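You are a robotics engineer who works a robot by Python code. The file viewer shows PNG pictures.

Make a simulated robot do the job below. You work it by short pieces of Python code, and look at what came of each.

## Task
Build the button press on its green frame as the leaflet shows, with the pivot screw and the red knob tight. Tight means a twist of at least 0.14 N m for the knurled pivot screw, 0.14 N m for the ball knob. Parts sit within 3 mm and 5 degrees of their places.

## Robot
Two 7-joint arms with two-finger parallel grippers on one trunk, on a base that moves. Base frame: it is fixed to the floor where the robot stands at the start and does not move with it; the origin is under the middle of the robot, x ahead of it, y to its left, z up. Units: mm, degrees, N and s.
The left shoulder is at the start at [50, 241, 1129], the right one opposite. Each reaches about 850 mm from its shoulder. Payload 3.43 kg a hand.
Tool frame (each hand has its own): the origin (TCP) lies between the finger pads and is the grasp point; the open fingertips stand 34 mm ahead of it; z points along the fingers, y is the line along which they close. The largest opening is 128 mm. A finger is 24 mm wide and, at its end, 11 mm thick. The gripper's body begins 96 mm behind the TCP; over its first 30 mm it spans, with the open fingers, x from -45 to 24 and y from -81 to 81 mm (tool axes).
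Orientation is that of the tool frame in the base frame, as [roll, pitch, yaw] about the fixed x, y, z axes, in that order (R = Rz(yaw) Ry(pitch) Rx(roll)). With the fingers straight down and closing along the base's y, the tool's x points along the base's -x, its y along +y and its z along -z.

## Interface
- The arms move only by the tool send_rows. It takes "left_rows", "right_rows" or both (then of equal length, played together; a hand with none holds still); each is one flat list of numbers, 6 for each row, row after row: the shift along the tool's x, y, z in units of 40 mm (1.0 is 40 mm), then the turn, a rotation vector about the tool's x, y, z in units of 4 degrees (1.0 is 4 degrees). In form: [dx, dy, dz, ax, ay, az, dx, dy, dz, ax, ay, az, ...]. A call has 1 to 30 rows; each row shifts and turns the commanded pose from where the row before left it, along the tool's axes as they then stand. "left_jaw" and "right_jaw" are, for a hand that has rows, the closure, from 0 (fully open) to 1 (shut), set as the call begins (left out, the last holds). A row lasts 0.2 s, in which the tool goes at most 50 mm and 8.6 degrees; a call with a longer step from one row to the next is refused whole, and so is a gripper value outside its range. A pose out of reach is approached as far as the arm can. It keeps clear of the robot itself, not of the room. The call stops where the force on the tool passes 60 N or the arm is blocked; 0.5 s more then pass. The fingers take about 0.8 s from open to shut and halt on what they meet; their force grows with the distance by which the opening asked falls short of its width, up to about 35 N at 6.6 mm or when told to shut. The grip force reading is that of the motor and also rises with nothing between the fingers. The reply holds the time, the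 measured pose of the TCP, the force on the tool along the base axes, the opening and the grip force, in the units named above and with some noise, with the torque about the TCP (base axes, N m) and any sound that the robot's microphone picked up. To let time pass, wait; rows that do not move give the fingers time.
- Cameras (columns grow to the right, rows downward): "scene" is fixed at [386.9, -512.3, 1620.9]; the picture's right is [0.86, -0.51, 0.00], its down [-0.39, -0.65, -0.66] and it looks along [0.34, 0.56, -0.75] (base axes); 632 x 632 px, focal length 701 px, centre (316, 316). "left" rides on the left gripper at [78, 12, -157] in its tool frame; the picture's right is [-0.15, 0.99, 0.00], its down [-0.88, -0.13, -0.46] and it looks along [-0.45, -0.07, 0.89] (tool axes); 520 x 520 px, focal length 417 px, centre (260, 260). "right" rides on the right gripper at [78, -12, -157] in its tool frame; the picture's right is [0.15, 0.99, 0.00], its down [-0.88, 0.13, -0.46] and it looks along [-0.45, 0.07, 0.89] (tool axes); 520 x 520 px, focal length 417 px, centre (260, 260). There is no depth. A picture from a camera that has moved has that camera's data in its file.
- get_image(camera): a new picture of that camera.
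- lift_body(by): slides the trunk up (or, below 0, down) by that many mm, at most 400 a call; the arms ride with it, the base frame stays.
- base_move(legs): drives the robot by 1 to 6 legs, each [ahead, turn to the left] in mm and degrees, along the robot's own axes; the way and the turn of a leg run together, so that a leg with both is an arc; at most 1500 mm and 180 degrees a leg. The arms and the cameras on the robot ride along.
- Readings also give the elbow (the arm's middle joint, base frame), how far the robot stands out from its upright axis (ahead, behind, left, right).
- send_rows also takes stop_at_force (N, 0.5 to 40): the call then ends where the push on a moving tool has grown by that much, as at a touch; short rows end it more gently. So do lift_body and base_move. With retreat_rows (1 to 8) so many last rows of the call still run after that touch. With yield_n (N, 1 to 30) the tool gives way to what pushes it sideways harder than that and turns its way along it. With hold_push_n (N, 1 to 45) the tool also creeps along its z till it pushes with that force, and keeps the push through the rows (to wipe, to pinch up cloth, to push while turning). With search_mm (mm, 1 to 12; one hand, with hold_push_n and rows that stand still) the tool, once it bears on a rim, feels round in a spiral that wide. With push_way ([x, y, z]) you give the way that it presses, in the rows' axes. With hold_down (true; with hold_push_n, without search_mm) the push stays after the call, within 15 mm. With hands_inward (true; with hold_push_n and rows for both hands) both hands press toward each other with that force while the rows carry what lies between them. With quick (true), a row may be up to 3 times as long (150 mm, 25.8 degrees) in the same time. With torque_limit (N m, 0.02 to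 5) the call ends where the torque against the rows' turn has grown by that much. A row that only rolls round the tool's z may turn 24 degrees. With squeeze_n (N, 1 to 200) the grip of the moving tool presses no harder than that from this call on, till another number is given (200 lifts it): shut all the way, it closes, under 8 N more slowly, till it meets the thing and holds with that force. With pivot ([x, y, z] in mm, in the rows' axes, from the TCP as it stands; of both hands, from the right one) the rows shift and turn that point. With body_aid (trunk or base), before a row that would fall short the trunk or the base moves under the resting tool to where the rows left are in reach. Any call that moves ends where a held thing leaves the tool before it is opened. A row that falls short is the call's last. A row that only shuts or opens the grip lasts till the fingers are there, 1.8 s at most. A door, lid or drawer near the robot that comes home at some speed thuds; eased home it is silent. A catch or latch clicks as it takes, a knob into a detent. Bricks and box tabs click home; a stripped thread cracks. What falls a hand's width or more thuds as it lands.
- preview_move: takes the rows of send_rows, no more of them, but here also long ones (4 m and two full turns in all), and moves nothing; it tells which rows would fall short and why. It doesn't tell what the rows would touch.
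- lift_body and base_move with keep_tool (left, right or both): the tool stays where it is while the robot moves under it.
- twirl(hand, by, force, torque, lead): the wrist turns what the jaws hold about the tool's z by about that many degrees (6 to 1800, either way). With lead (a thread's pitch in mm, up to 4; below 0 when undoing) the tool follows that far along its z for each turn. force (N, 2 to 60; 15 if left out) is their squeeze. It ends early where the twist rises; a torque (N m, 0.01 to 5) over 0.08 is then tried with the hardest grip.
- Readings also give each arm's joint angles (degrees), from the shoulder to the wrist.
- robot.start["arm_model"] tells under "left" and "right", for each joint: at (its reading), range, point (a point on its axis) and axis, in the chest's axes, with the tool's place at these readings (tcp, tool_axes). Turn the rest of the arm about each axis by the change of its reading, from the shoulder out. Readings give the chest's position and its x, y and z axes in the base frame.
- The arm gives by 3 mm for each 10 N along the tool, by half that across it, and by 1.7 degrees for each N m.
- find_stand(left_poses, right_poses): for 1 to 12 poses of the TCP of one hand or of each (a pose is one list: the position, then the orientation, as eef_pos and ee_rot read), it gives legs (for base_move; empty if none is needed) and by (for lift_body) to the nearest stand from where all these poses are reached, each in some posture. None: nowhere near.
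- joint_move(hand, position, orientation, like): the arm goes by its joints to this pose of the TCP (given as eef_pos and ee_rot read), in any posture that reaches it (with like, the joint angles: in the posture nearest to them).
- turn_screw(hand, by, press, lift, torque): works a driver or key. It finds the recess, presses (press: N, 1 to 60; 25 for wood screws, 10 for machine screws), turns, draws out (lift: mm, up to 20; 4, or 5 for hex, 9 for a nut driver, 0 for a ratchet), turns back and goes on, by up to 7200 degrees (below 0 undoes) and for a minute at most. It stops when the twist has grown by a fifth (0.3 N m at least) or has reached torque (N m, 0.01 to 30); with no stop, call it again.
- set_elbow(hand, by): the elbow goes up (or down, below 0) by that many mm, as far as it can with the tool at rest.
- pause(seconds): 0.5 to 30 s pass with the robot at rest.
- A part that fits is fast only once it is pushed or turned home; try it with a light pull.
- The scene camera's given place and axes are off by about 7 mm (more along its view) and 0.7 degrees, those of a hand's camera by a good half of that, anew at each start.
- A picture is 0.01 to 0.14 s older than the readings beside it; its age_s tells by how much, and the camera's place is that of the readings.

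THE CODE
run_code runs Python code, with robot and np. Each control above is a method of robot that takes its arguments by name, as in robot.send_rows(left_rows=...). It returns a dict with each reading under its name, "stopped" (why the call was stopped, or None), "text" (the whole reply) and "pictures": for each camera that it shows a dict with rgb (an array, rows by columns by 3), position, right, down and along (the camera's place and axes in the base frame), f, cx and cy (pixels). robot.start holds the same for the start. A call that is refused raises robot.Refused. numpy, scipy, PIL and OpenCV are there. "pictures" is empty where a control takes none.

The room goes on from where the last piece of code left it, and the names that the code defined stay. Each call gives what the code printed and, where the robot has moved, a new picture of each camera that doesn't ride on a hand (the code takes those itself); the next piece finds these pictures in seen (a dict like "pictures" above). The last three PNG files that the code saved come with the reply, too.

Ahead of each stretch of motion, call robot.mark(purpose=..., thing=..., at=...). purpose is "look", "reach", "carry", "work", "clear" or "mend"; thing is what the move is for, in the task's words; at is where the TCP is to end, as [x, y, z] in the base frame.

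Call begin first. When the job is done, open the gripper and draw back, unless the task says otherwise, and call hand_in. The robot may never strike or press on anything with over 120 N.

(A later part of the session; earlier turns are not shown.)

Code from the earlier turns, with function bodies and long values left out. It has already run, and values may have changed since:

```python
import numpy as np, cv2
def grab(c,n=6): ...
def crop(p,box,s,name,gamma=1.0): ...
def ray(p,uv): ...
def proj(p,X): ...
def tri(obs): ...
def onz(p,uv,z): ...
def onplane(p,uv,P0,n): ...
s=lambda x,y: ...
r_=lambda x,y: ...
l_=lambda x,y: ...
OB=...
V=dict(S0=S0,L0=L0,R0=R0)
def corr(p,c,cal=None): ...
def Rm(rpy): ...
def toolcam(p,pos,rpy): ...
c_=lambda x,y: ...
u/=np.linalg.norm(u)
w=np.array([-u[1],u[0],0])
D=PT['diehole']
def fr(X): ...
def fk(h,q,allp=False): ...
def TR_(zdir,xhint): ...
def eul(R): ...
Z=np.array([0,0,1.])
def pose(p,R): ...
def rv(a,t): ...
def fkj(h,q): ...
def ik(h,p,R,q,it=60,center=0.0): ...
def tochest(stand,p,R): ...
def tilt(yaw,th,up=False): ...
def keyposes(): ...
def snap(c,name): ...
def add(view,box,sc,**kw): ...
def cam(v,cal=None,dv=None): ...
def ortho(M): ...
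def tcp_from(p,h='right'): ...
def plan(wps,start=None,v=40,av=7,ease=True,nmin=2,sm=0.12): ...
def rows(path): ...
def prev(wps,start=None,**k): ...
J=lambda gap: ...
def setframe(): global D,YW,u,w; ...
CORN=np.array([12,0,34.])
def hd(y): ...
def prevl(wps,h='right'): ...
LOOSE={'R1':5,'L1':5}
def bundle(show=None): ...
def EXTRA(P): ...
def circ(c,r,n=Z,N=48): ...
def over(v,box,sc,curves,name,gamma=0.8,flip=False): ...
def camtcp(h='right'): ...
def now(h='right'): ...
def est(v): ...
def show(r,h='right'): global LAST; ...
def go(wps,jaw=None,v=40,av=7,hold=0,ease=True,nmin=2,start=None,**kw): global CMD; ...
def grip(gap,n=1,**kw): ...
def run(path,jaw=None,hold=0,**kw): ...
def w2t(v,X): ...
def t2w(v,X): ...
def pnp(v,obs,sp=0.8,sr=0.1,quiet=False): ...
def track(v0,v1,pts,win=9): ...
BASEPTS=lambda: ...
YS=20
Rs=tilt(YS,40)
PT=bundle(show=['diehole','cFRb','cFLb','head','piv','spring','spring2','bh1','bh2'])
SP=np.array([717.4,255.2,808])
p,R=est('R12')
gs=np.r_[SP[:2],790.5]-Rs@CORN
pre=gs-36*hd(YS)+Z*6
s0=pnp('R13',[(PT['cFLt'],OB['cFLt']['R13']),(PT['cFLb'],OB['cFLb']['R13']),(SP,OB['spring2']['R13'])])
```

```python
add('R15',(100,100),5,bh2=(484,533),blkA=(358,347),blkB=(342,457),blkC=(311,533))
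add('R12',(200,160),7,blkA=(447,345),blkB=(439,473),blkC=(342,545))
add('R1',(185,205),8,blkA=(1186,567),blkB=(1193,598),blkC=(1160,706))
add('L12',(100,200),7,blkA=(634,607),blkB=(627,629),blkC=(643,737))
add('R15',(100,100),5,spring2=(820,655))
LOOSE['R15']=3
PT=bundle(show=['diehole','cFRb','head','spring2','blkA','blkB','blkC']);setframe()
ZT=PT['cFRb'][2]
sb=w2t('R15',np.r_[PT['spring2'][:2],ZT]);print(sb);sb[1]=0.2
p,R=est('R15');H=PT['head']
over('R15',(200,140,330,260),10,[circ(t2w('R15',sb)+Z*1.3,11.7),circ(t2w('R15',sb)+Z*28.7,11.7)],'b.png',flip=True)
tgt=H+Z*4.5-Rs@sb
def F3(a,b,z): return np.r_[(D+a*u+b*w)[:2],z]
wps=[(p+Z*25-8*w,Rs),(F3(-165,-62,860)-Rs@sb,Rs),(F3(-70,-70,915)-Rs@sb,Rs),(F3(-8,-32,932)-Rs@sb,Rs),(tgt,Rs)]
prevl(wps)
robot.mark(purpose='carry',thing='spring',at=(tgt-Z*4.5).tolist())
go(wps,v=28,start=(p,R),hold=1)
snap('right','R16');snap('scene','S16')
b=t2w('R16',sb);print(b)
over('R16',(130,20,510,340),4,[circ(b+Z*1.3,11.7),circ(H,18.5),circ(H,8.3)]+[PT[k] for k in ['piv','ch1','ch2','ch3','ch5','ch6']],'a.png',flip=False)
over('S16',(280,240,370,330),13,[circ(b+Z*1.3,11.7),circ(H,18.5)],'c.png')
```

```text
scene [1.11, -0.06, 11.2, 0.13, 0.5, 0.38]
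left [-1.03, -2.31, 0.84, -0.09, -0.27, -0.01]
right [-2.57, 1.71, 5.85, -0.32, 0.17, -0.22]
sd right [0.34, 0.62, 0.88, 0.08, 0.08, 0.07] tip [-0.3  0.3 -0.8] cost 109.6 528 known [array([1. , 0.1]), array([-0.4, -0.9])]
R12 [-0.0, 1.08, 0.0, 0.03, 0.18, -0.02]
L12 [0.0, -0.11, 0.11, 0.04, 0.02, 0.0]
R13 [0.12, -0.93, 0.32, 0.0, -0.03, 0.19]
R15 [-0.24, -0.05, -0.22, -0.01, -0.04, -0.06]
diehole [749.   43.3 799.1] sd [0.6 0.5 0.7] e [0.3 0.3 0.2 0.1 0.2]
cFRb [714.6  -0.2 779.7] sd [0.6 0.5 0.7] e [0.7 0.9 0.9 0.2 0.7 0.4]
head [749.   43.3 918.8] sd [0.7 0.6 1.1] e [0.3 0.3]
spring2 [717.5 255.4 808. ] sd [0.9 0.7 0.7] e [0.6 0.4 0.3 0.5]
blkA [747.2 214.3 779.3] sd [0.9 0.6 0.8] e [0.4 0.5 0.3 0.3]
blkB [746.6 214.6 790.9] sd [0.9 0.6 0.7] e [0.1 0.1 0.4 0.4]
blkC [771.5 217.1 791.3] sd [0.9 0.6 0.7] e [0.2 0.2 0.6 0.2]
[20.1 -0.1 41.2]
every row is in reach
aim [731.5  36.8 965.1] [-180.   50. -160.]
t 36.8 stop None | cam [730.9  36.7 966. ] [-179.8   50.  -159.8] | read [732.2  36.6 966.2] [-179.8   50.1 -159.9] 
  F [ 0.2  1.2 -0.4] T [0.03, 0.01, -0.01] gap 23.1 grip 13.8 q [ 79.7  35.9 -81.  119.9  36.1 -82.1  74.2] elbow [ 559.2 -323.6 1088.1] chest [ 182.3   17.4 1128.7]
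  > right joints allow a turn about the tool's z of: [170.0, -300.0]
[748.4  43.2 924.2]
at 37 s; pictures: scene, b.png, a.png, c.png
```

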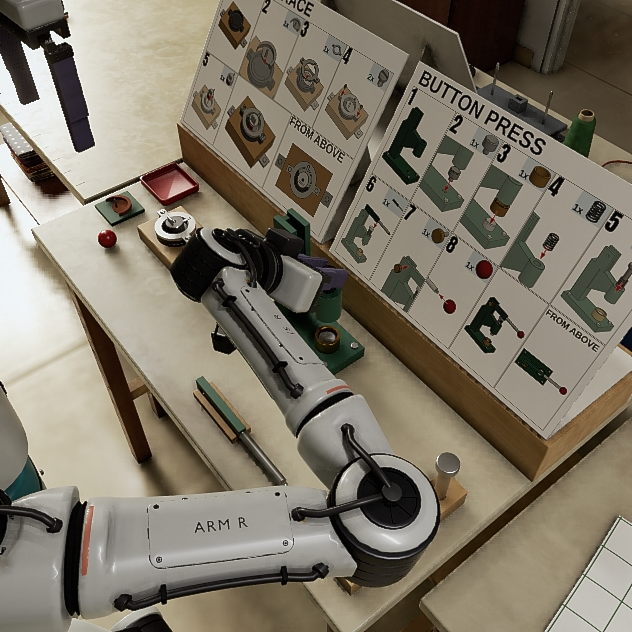

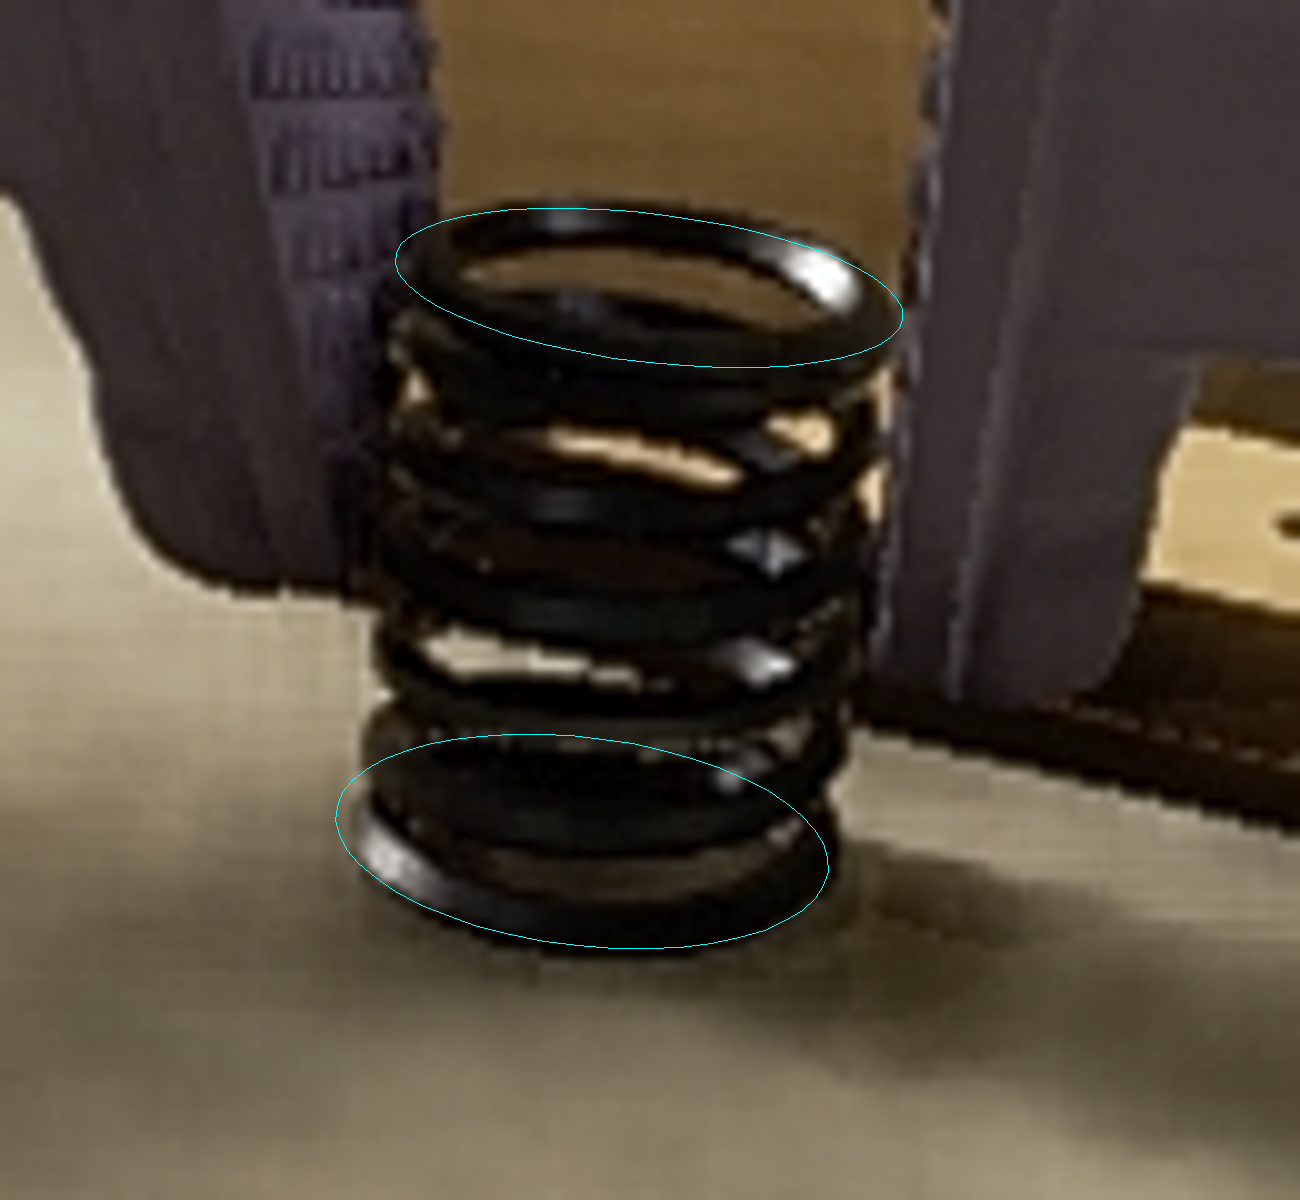

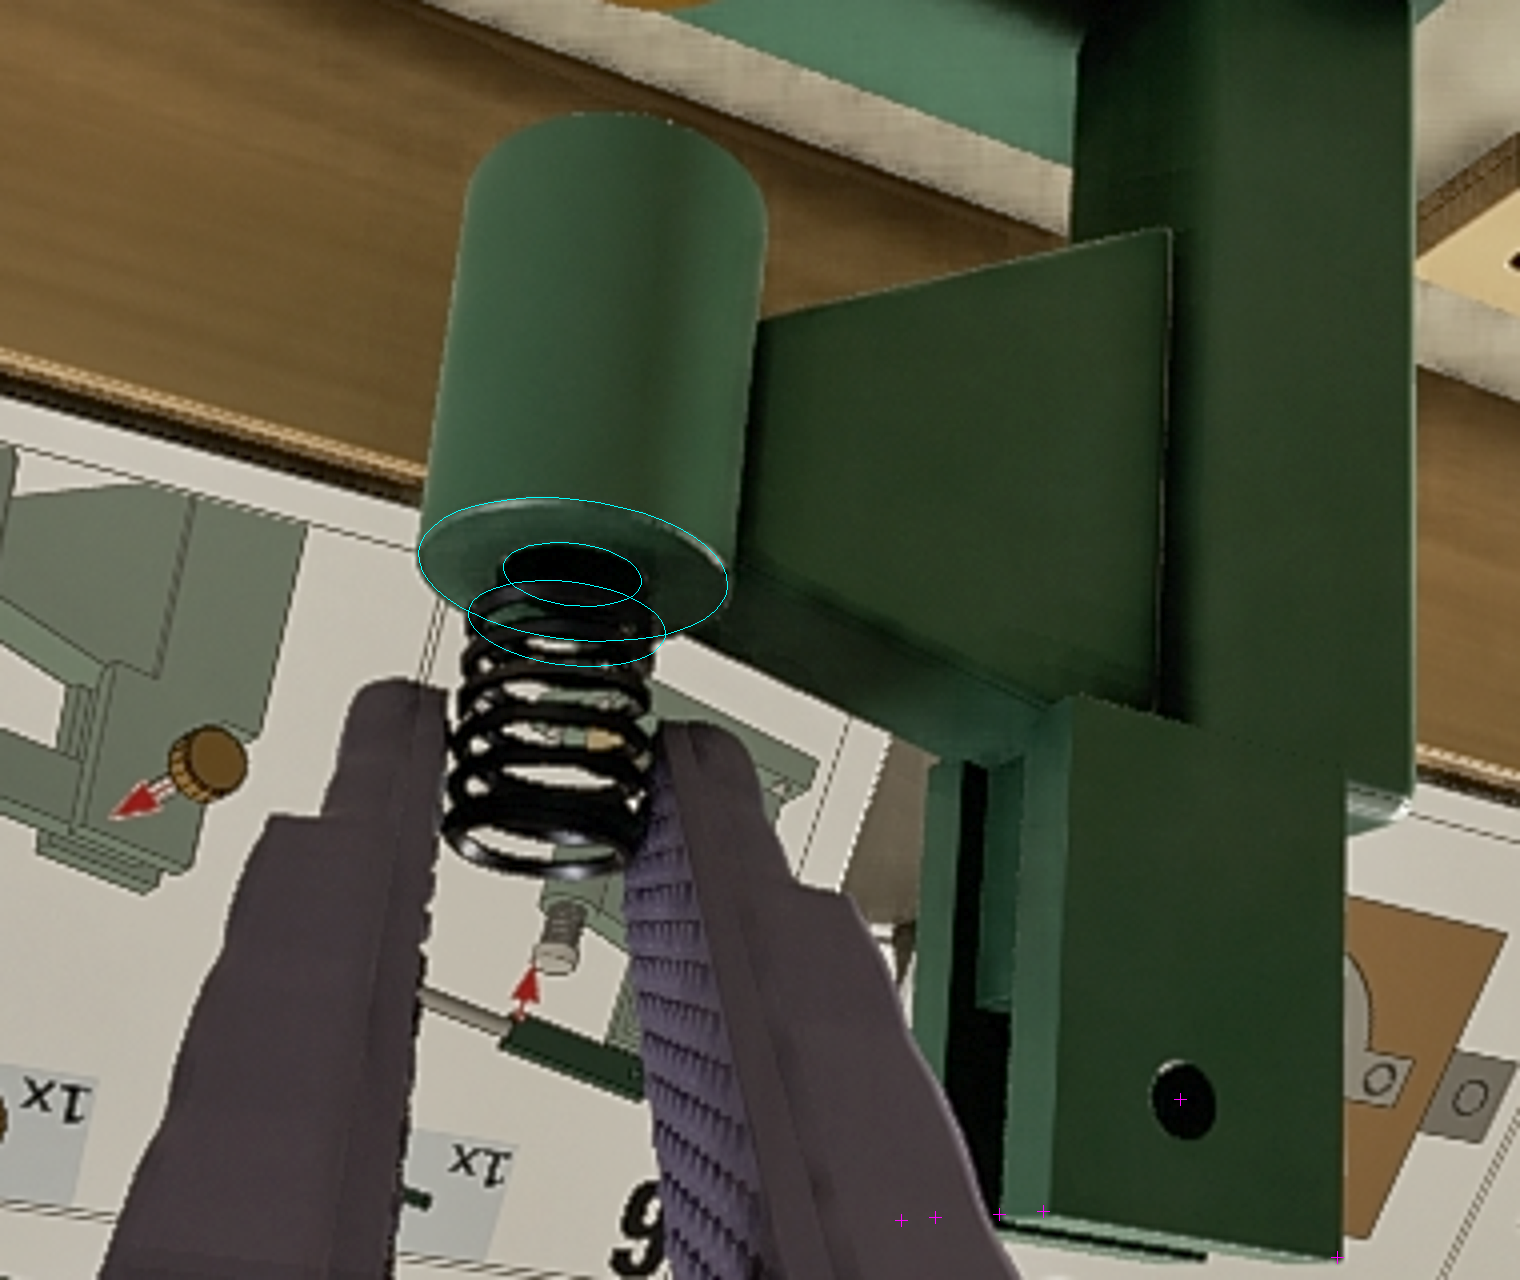

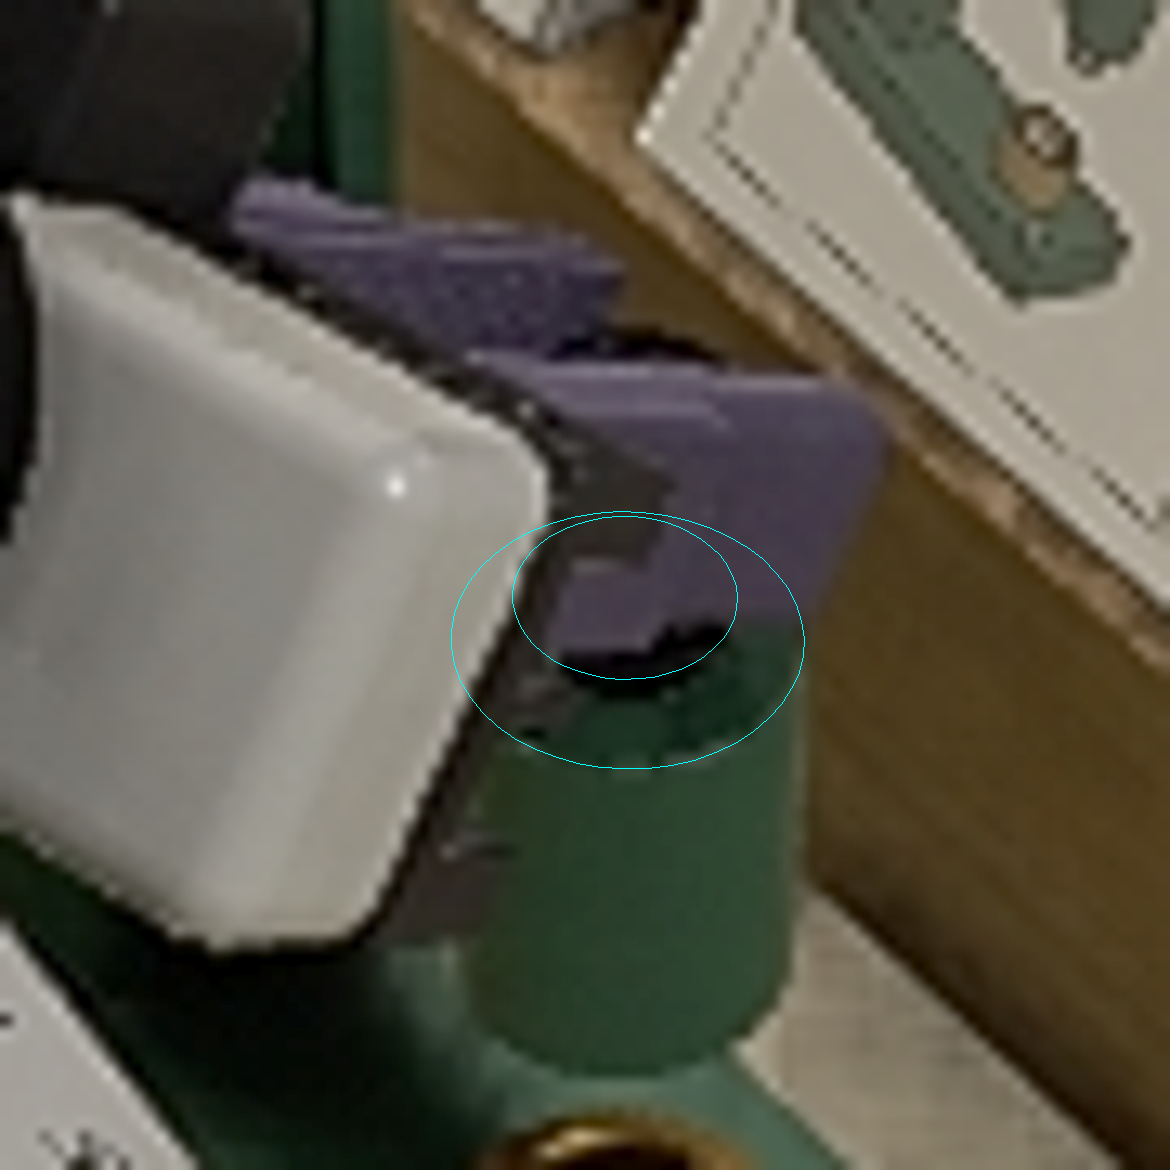

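```python
add('R16',(130,20),4,piv=(1184,1101),ch1=(1343,1260),ch2=(1050,1214),ch3=(1002,1216),head=(575,572),bh2=(1530,262))
del OB['bh2']['R16']
LOOSE['R16']=4
PT=bundle(show=['diehole','head','piv','ch1','ch2','ch3']);setframe();H=PT['head']
sb[1]=-0.3
p,R=est('R16');b=t2w('R16',sb);print(p,b,H)
e=np.r_[(H-b)[:2],0];dz=b[2]-H[2]
path=[(p,R)]+[(p+e-Z*z,R) for z in (1.5,3,dz-0.8,dz+0.2,dz+1.0)]
run(path,stop_at_force=3)
snap('right','R17');pnp('R17',track('R16','R17',[PT[k] for k in ['piv','ch1','ch2']]+[H-Z*50-18*hd(YS),H+18*u-Z*2,F3(-76,-10,857),F3(-60,-16,922)]))
b=t2w('R17',sb);print(b,H)
over('R17',(200,110,350,260),9,[circ(b+Z*1.3,11.7),circ(H,18.8)],'a.png',flip=True,gamma=0.6)
```

```text
scene [0.47, -0.08, 11.17, 0.13, 0.53, 0.34]
left [-1.05, -2.37, 0.97, -0.09, -0.27, -0.01]
right [-2.59, 1.61, 6.01, -0.33, 0.18, -0.22]
sd right [0.33, 0.59, 0.84, 0.08, 0.08, 0.07] tip [-0.3  0.3 -0.7] cost 110.2 544 known [array([1. , 0.2]), array([-0.4, -0.8])]
L12 [0.0, -0.11, 0.11, 0.04, 0.02, 0.0]
R13 [0.13, -0.96, 0.3, 0.01, -0.03, 0.2]
R15 [-0.22, -0.07, -0.23, -0.01, -0.03, -0.06]
R16 [-0.17, 0.07, 0.24, -0.01, -0.02, 0.0]
diehole [749.1  43.4 799. ] sd [0.6 0.5 0.7] e [0.3 0.3 0.2 0.1 0.2]
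head [749.   43.4 918.4] sd [0.7 0.5 0.9] e [0.3 0.5 0. ]
piv [723.8 117.5 971.8] sd [0.7 0.7 0.9] e [0.2 0.1 0. ]
ch1 [720.9 140.6 987.2] sd [0.7 0.7 0.9] e [0.1 0.4 0. ]
ch2 [726.  100.1 987.3] sd [0.7 0.7 0.9] e [0.3 0.  0.1]
ch3 [735.2 101.5 987.2] sd [0.7 0.7 0.9] e [0.2 0.3 0.1]
[731.2  36.6 966. ] [748.9  42.6 924.2] [749.   43.4 918.4]
5 rows, aim [731.3  37.4 959.2] [-179.8   50.  -159.8]
t 38.3 stop stopped in row 5 (right hand): the force on the tool changed by as much as was asked; the commanded pose now lies on the row's line, as far along as the tool got | cam [731.3  37.1 961.4] [-179.8   50.  -159.9] | read [731.3  37.9 961.6] [-179.7   50.1 -159.9] 
  F [ 0.1 -0.3  0.2] T [0.01, 0.01, -0.04] gap 23.1 grip 13.8 q [ 79.2  35.7 -81.2 119.8  35.5 -82.1  74.4] elbow [ 557.7 -325.5 1078.6] chest [ 182.2   17.4 1128.6]
  > right joints allow a turn about the tool's z of: [170.0, -300.0]
  > stopped in row 5 (right hand): the force on the tool changed by as much as was asked; the commanded pose now lies on the row's line, as far along as the tool got
R17 dv [-0.41, 1.17, -0.29, 0.0, 0.29, -0.24] res [0.3 0.3 5.4 4.4 1.5 6.  0.2] tcp [731.   37.7 962.5] [-179.6   50.  -159.3]
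[748.7  43.7 920.7] [749.   43.4 918.4]
at 38 s; pictures: scene, a.png
```

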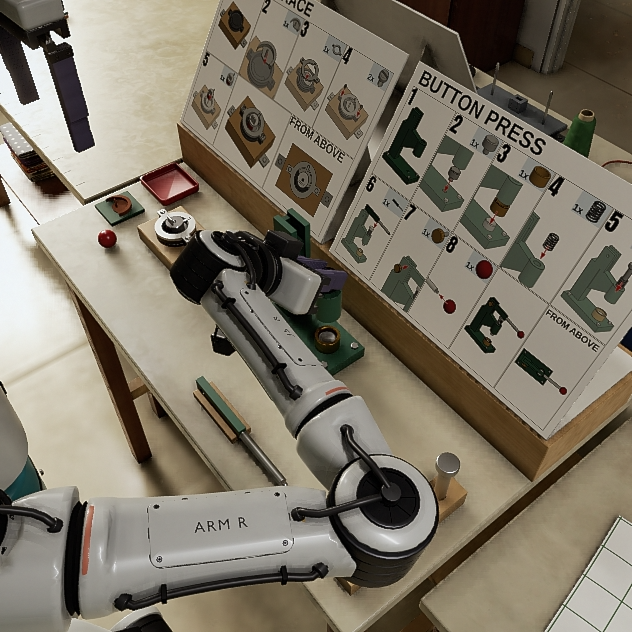

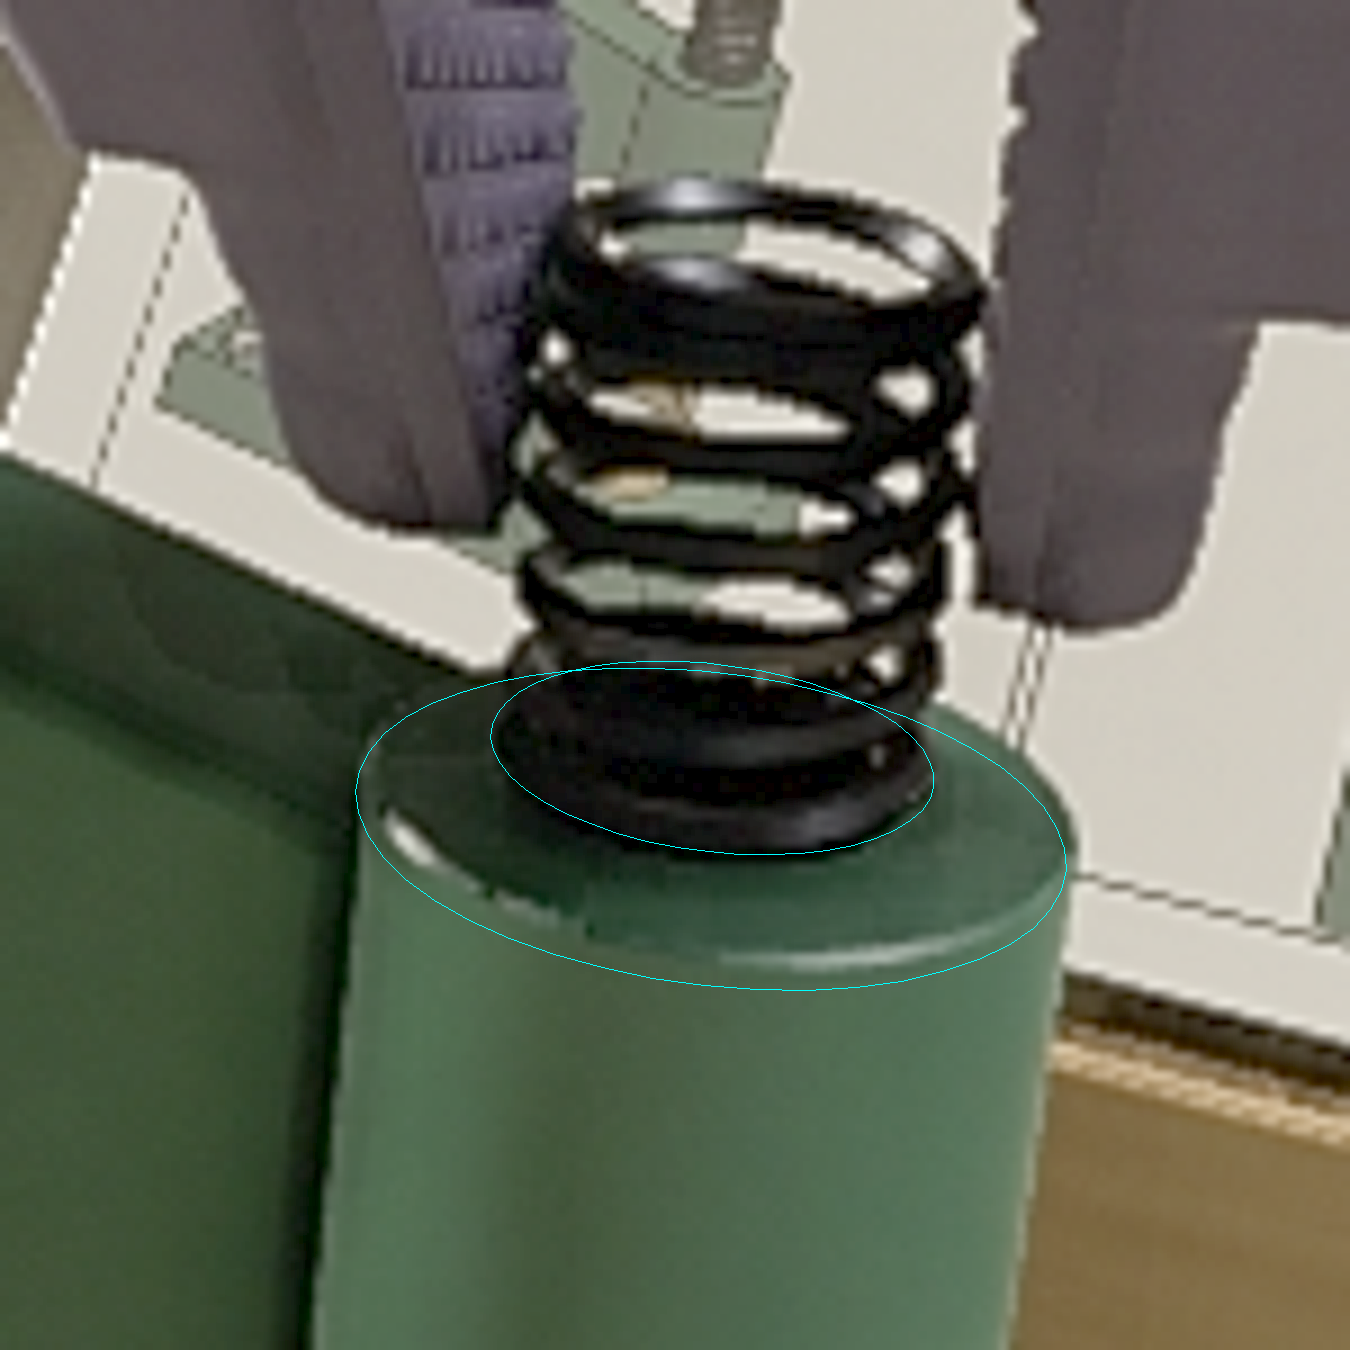

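```python
snap('right','R17');snap('scene','S17')
ob=track('R16','R17',[PT[k] for k in ['piv','ch1','ch2']])
def edgepts(v,curve,rng=3,chan=None):
    "strongest edge across a projected curve: returns points, normals, offsets"
    g=V[v]['rgb'].astype(np.float32);q=proj(cam(v),curve);t=np.gradient(q,axis=0);n=np.c_[t[:,1],-t[:,0]];n/=np.linalg.norm(n,axis=1)[:,None]
    ss=np.arange(-rng,rng+.01,.1);mx=q[:,0,None]+n[:,0,None]*ss-.5;my=q[:,1,None]+n[:,1,None]*ss-.5
    pr=cv2.remap(g,mx.astype(np.float32),my.astype(np.float32),cv2.INTER_CUBIC);gr=np.linalg.norm(pr[:,10:]-pr[:,:-10],axis=2)
    i=gr.argmax(1);return q,n,ss[5:-5][i],gr.max(1)
pnp('R17',ob+[(H,np.array([350-717/9,260-802/9]))])
b=t2w('R17',sb);print(b,H)
over('R17',(200,110,350,260),9,[circ(b+Z*1.3,11.7),circ(H,18.8),circ(H-Z*50,18.8)],'a.png',flip=True,gamma=0.6)
over('S17',(300,260,360,330),18,[circ(H+Z*1.3,11.7),circ(H,18.8)],'b.png',gamma=0.5)
```

```text
R17 dv [0.32, 0.56, -1.11, -0.03, 0.06, 0.06] res [0.2 0.2 5.4 0.1] tcp [730.2  37.3 962.2] [-179.9   50.  -159.9]
[747.9  43.4 920.4] [749.   43.4 918.4]
at 38 s; pictures: a.png, b.png
```

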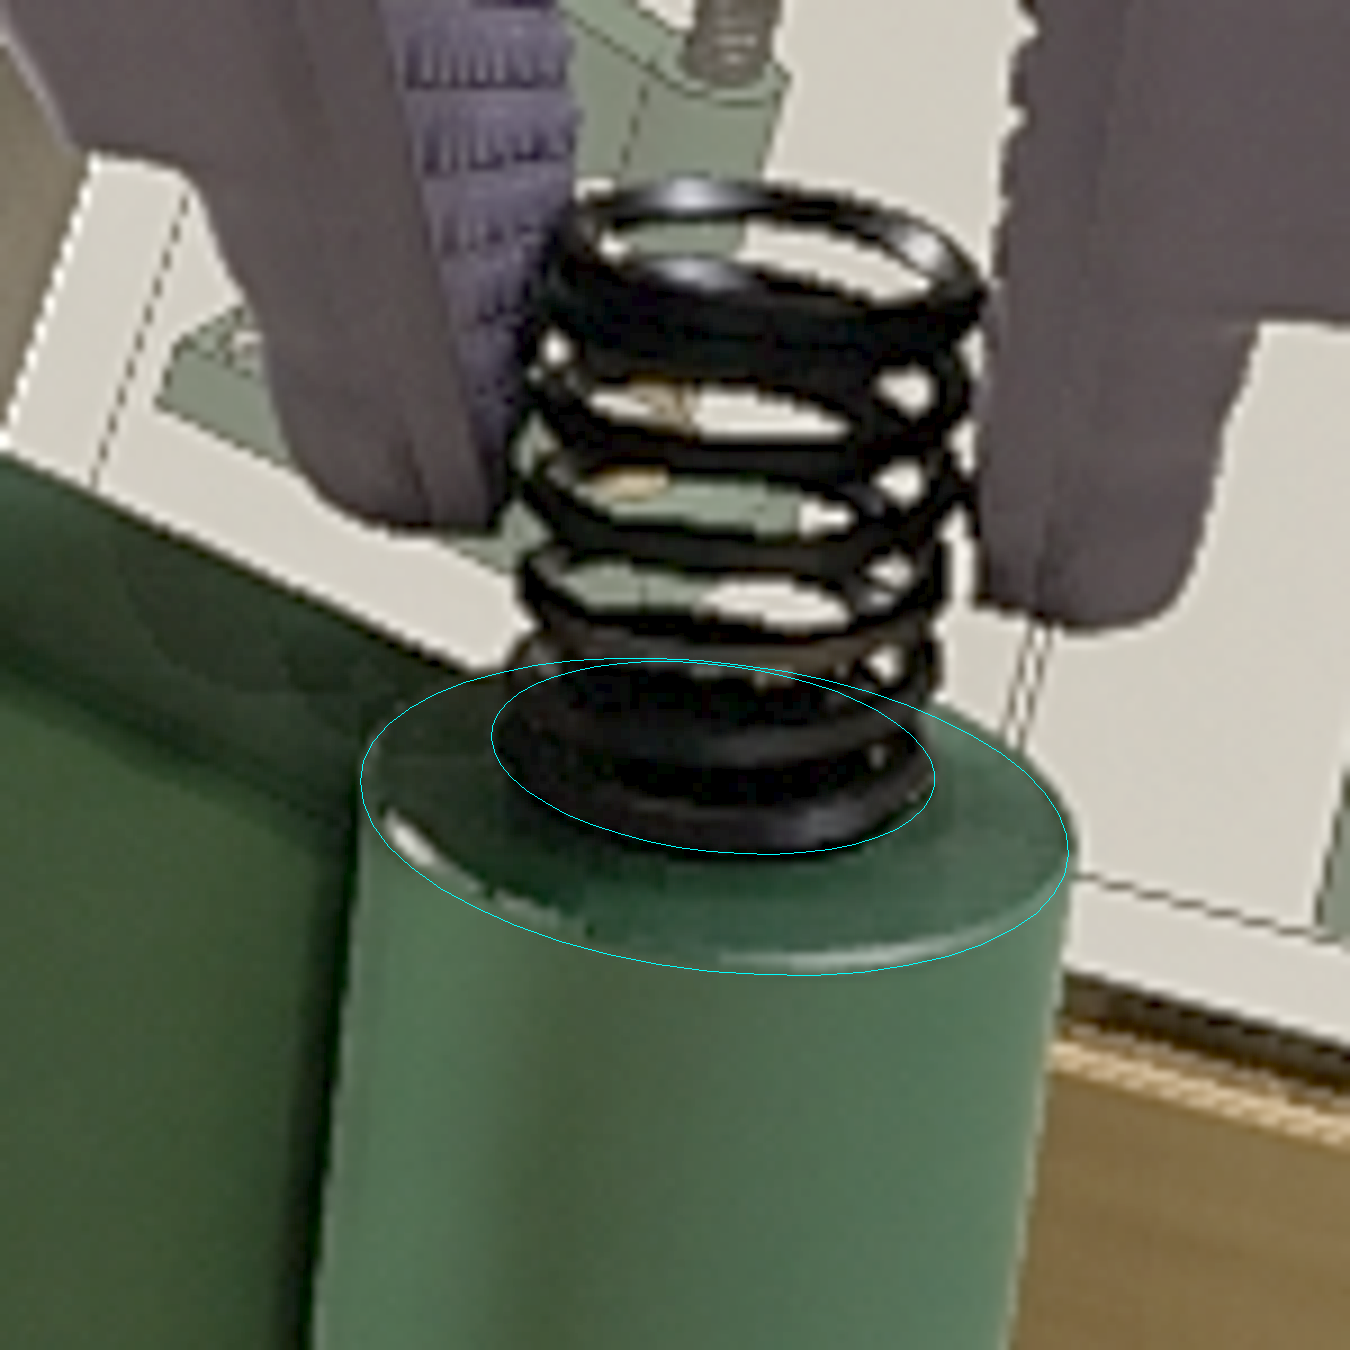

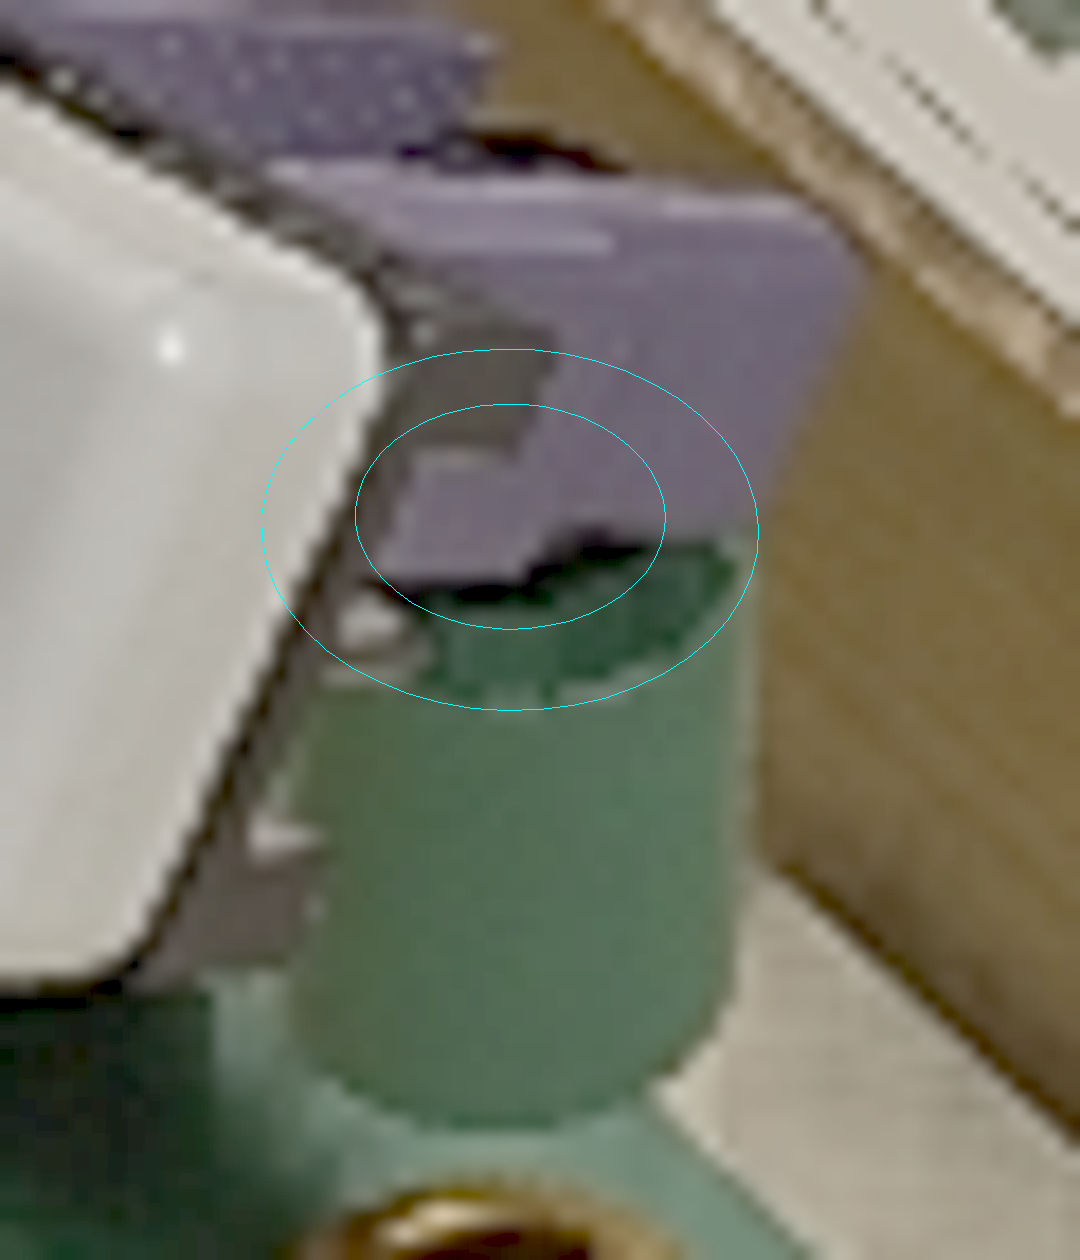

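```python
p,R=est('R17')
run([(p,R),(p-Z*1.0,R),(p-Z*2.0,R)],hold=2)
snap('right','R18');snap('scene','S18')
over('R18',(200,110,350,260),9,[],'a.png',flip=True,gamma=0.6)
over('S18',(300,260,360,330),18,[circ(H+Z*1.3,11.7),circ(H,18.8)],'b.png',gamma=0.5)
```

```text
4 rows, aim [730.2  37.3 960.2] [-179.9   50.  -159.9]
t 39.2 stop None | cam [732.   37.8 961.9] [-179.8   50.3 -159.8] | read [731.3  37.9 961.5] [-179.8   50.3 -159.7] 
  F [0.3 0.1 3.2] T [0.04, -0.04, 0.0] gap 23.1 grip 13.6 q [ 79.   35.7 -81.2 119.8  35.1 -82.   74.6] elbow [ 561.7 -324.5 1082. ] chest [ 182.    17.4 1128.7]
  > right joints allow a turn about the tool's z of: [170.0, -300.0]
at 39 s; pictures: scene, a.png, b.png
```

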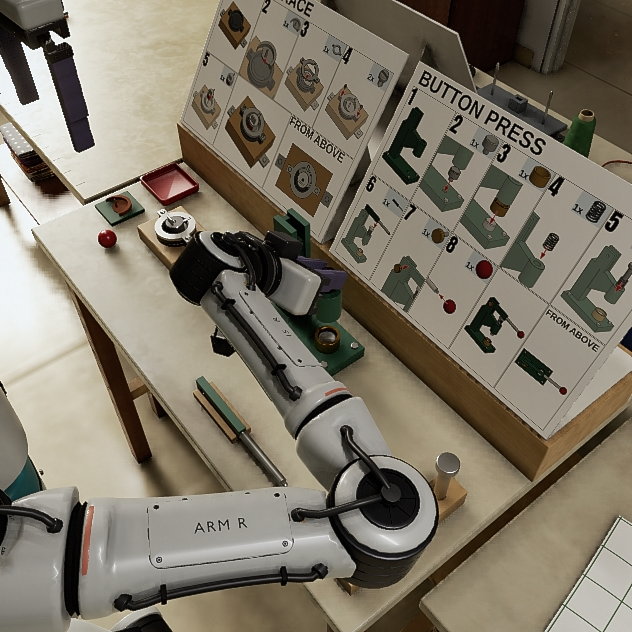

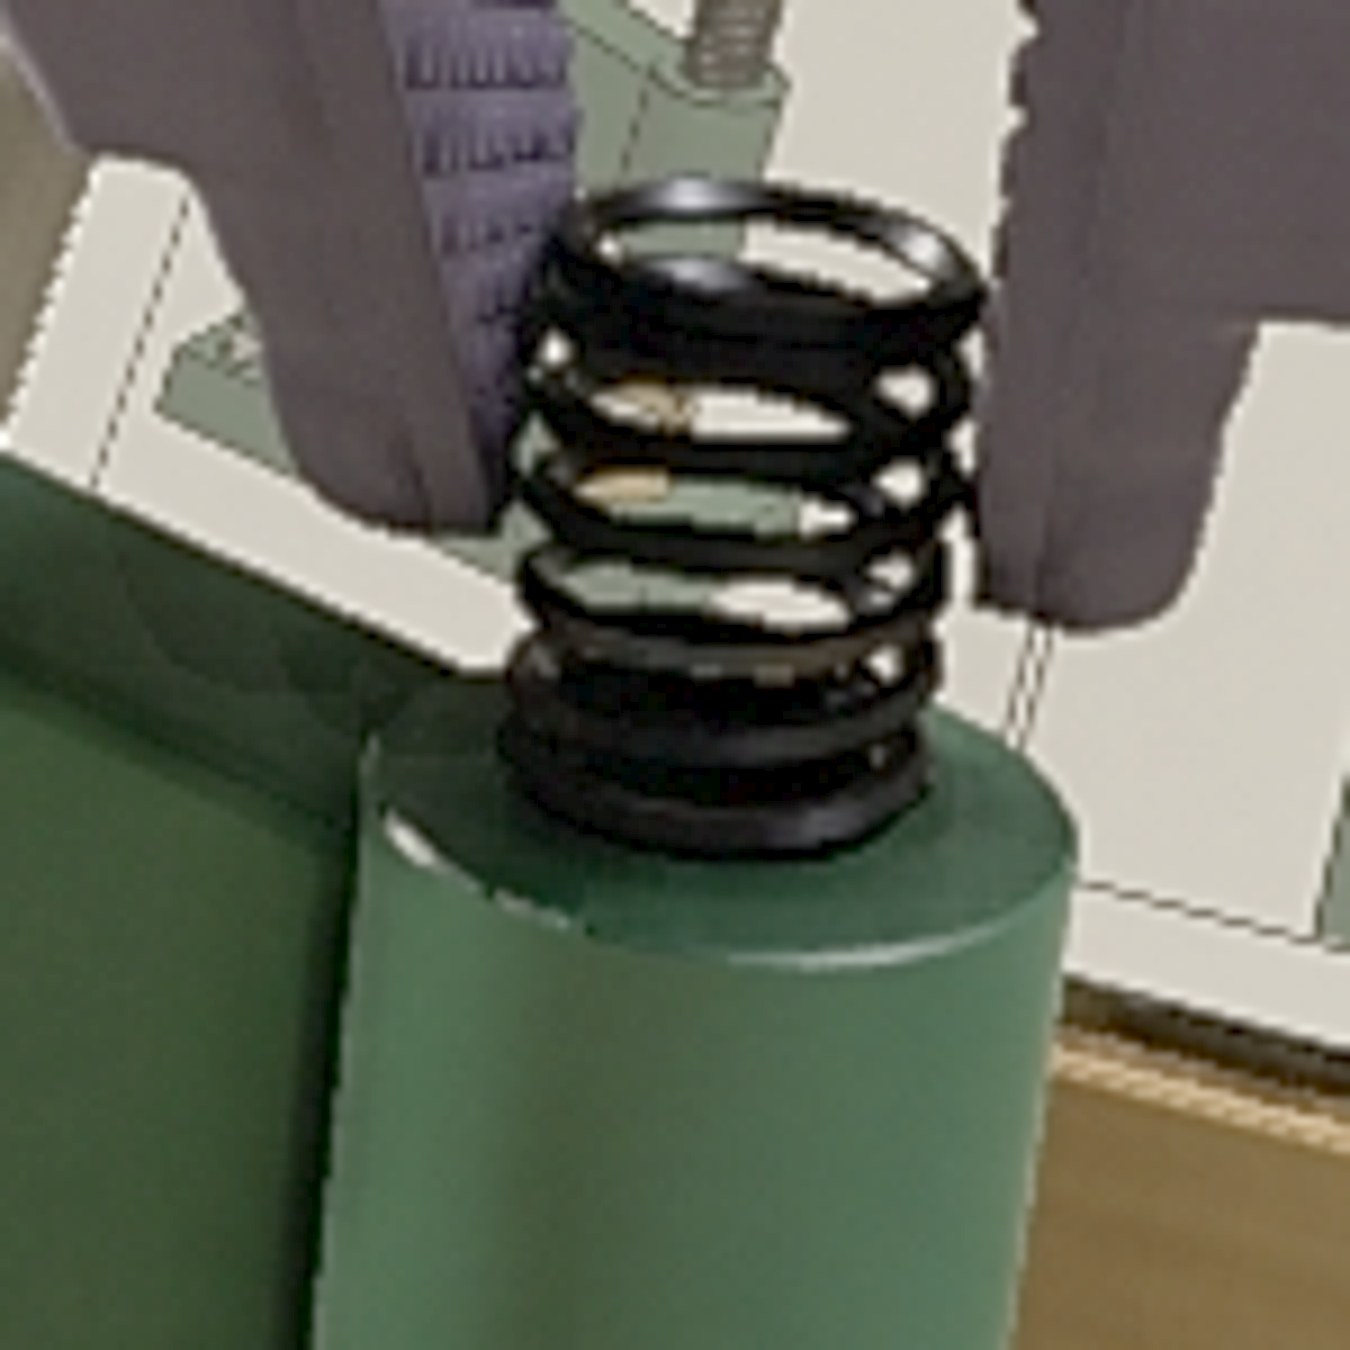

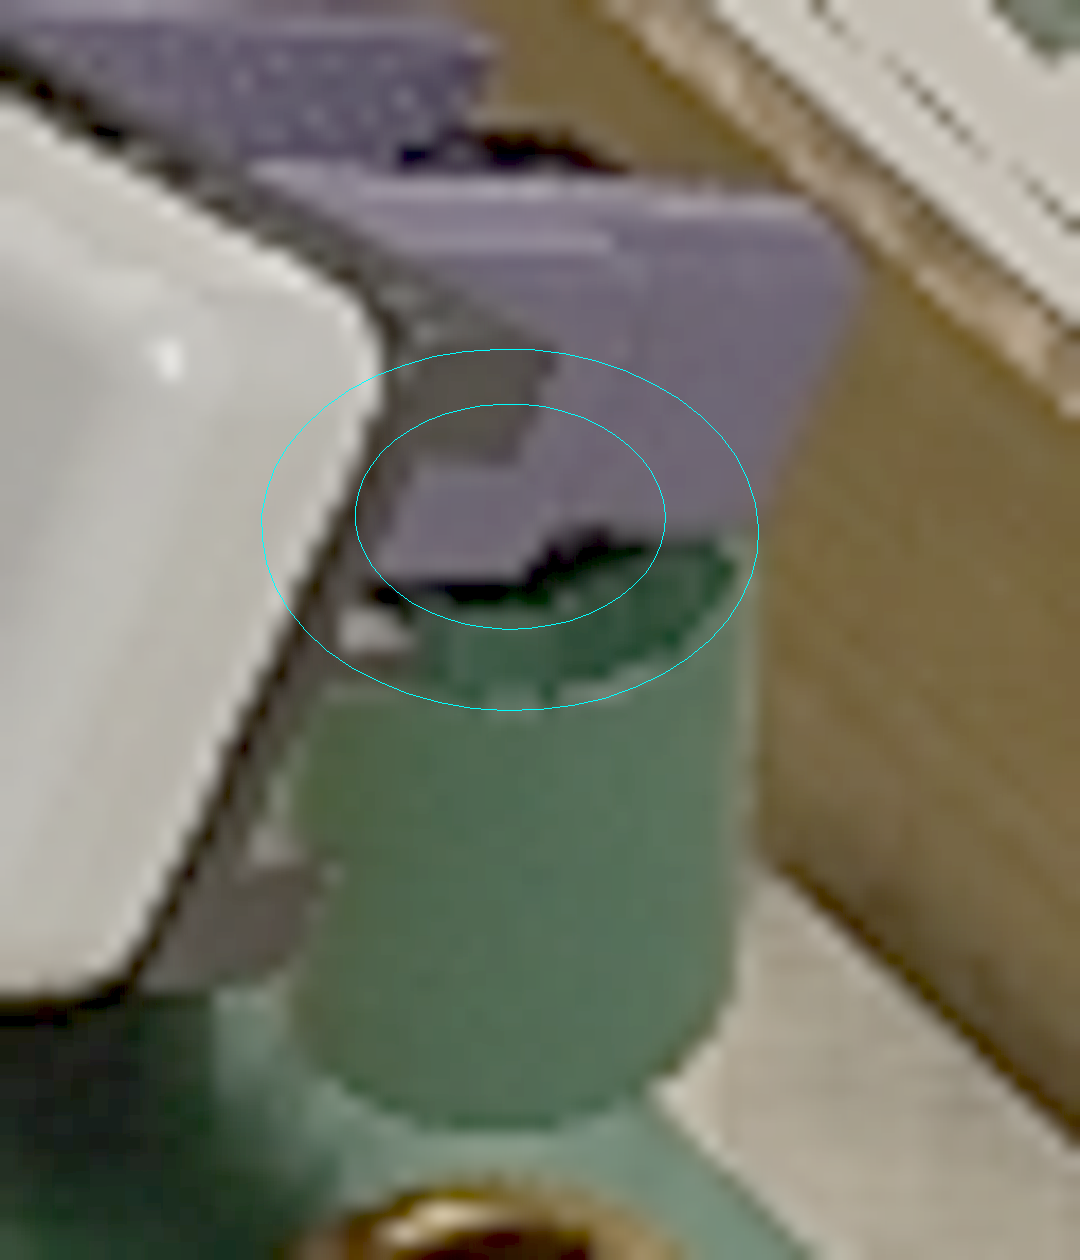

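```python
p,R=now()
run([(p,R),(p+Z*1.8-0.6*hd(YS),R),(p+Z*1.8-2.0*hd(YS)-0.2*hd(YS+90),R)],hold=2)
snap('right','R19');snap('scene','S19')
over('R19',(200,110,350,260),9,[],'a.png',flip=True,gamma=0.6)
over('S19',(300,260,360,330),18,[circ(H+Z*2.5,11.7),circ(H,18.8)],'b.png',gamma=0.5)
```

```text
4 rows, aim [729.8  37.  963.5] [-179.8   50.3 -159.8]
t 40.5 stop None | cam [729.2  37.1 962.6] [-179.8   50.  -159.8] | read [728.9  37.3 961.8] [-179.7   50.1 -159.8] 
  F [ 0.9 -0.8  1.6] T [-0.02, 0.02, 0.01] gap 23.1 grip 13.5 q [ 79.1  35.8 -81.1 120.2  35.4 -82.3  74.6] elbow [ 559.8 -324.5 1084.4] chest [ 182.2   17.4 1128.6]
  > right joints allow a turn about the tool's z of: [170.0, -300.0]
at 41 s; pictures: scene, a.png, b.png
```

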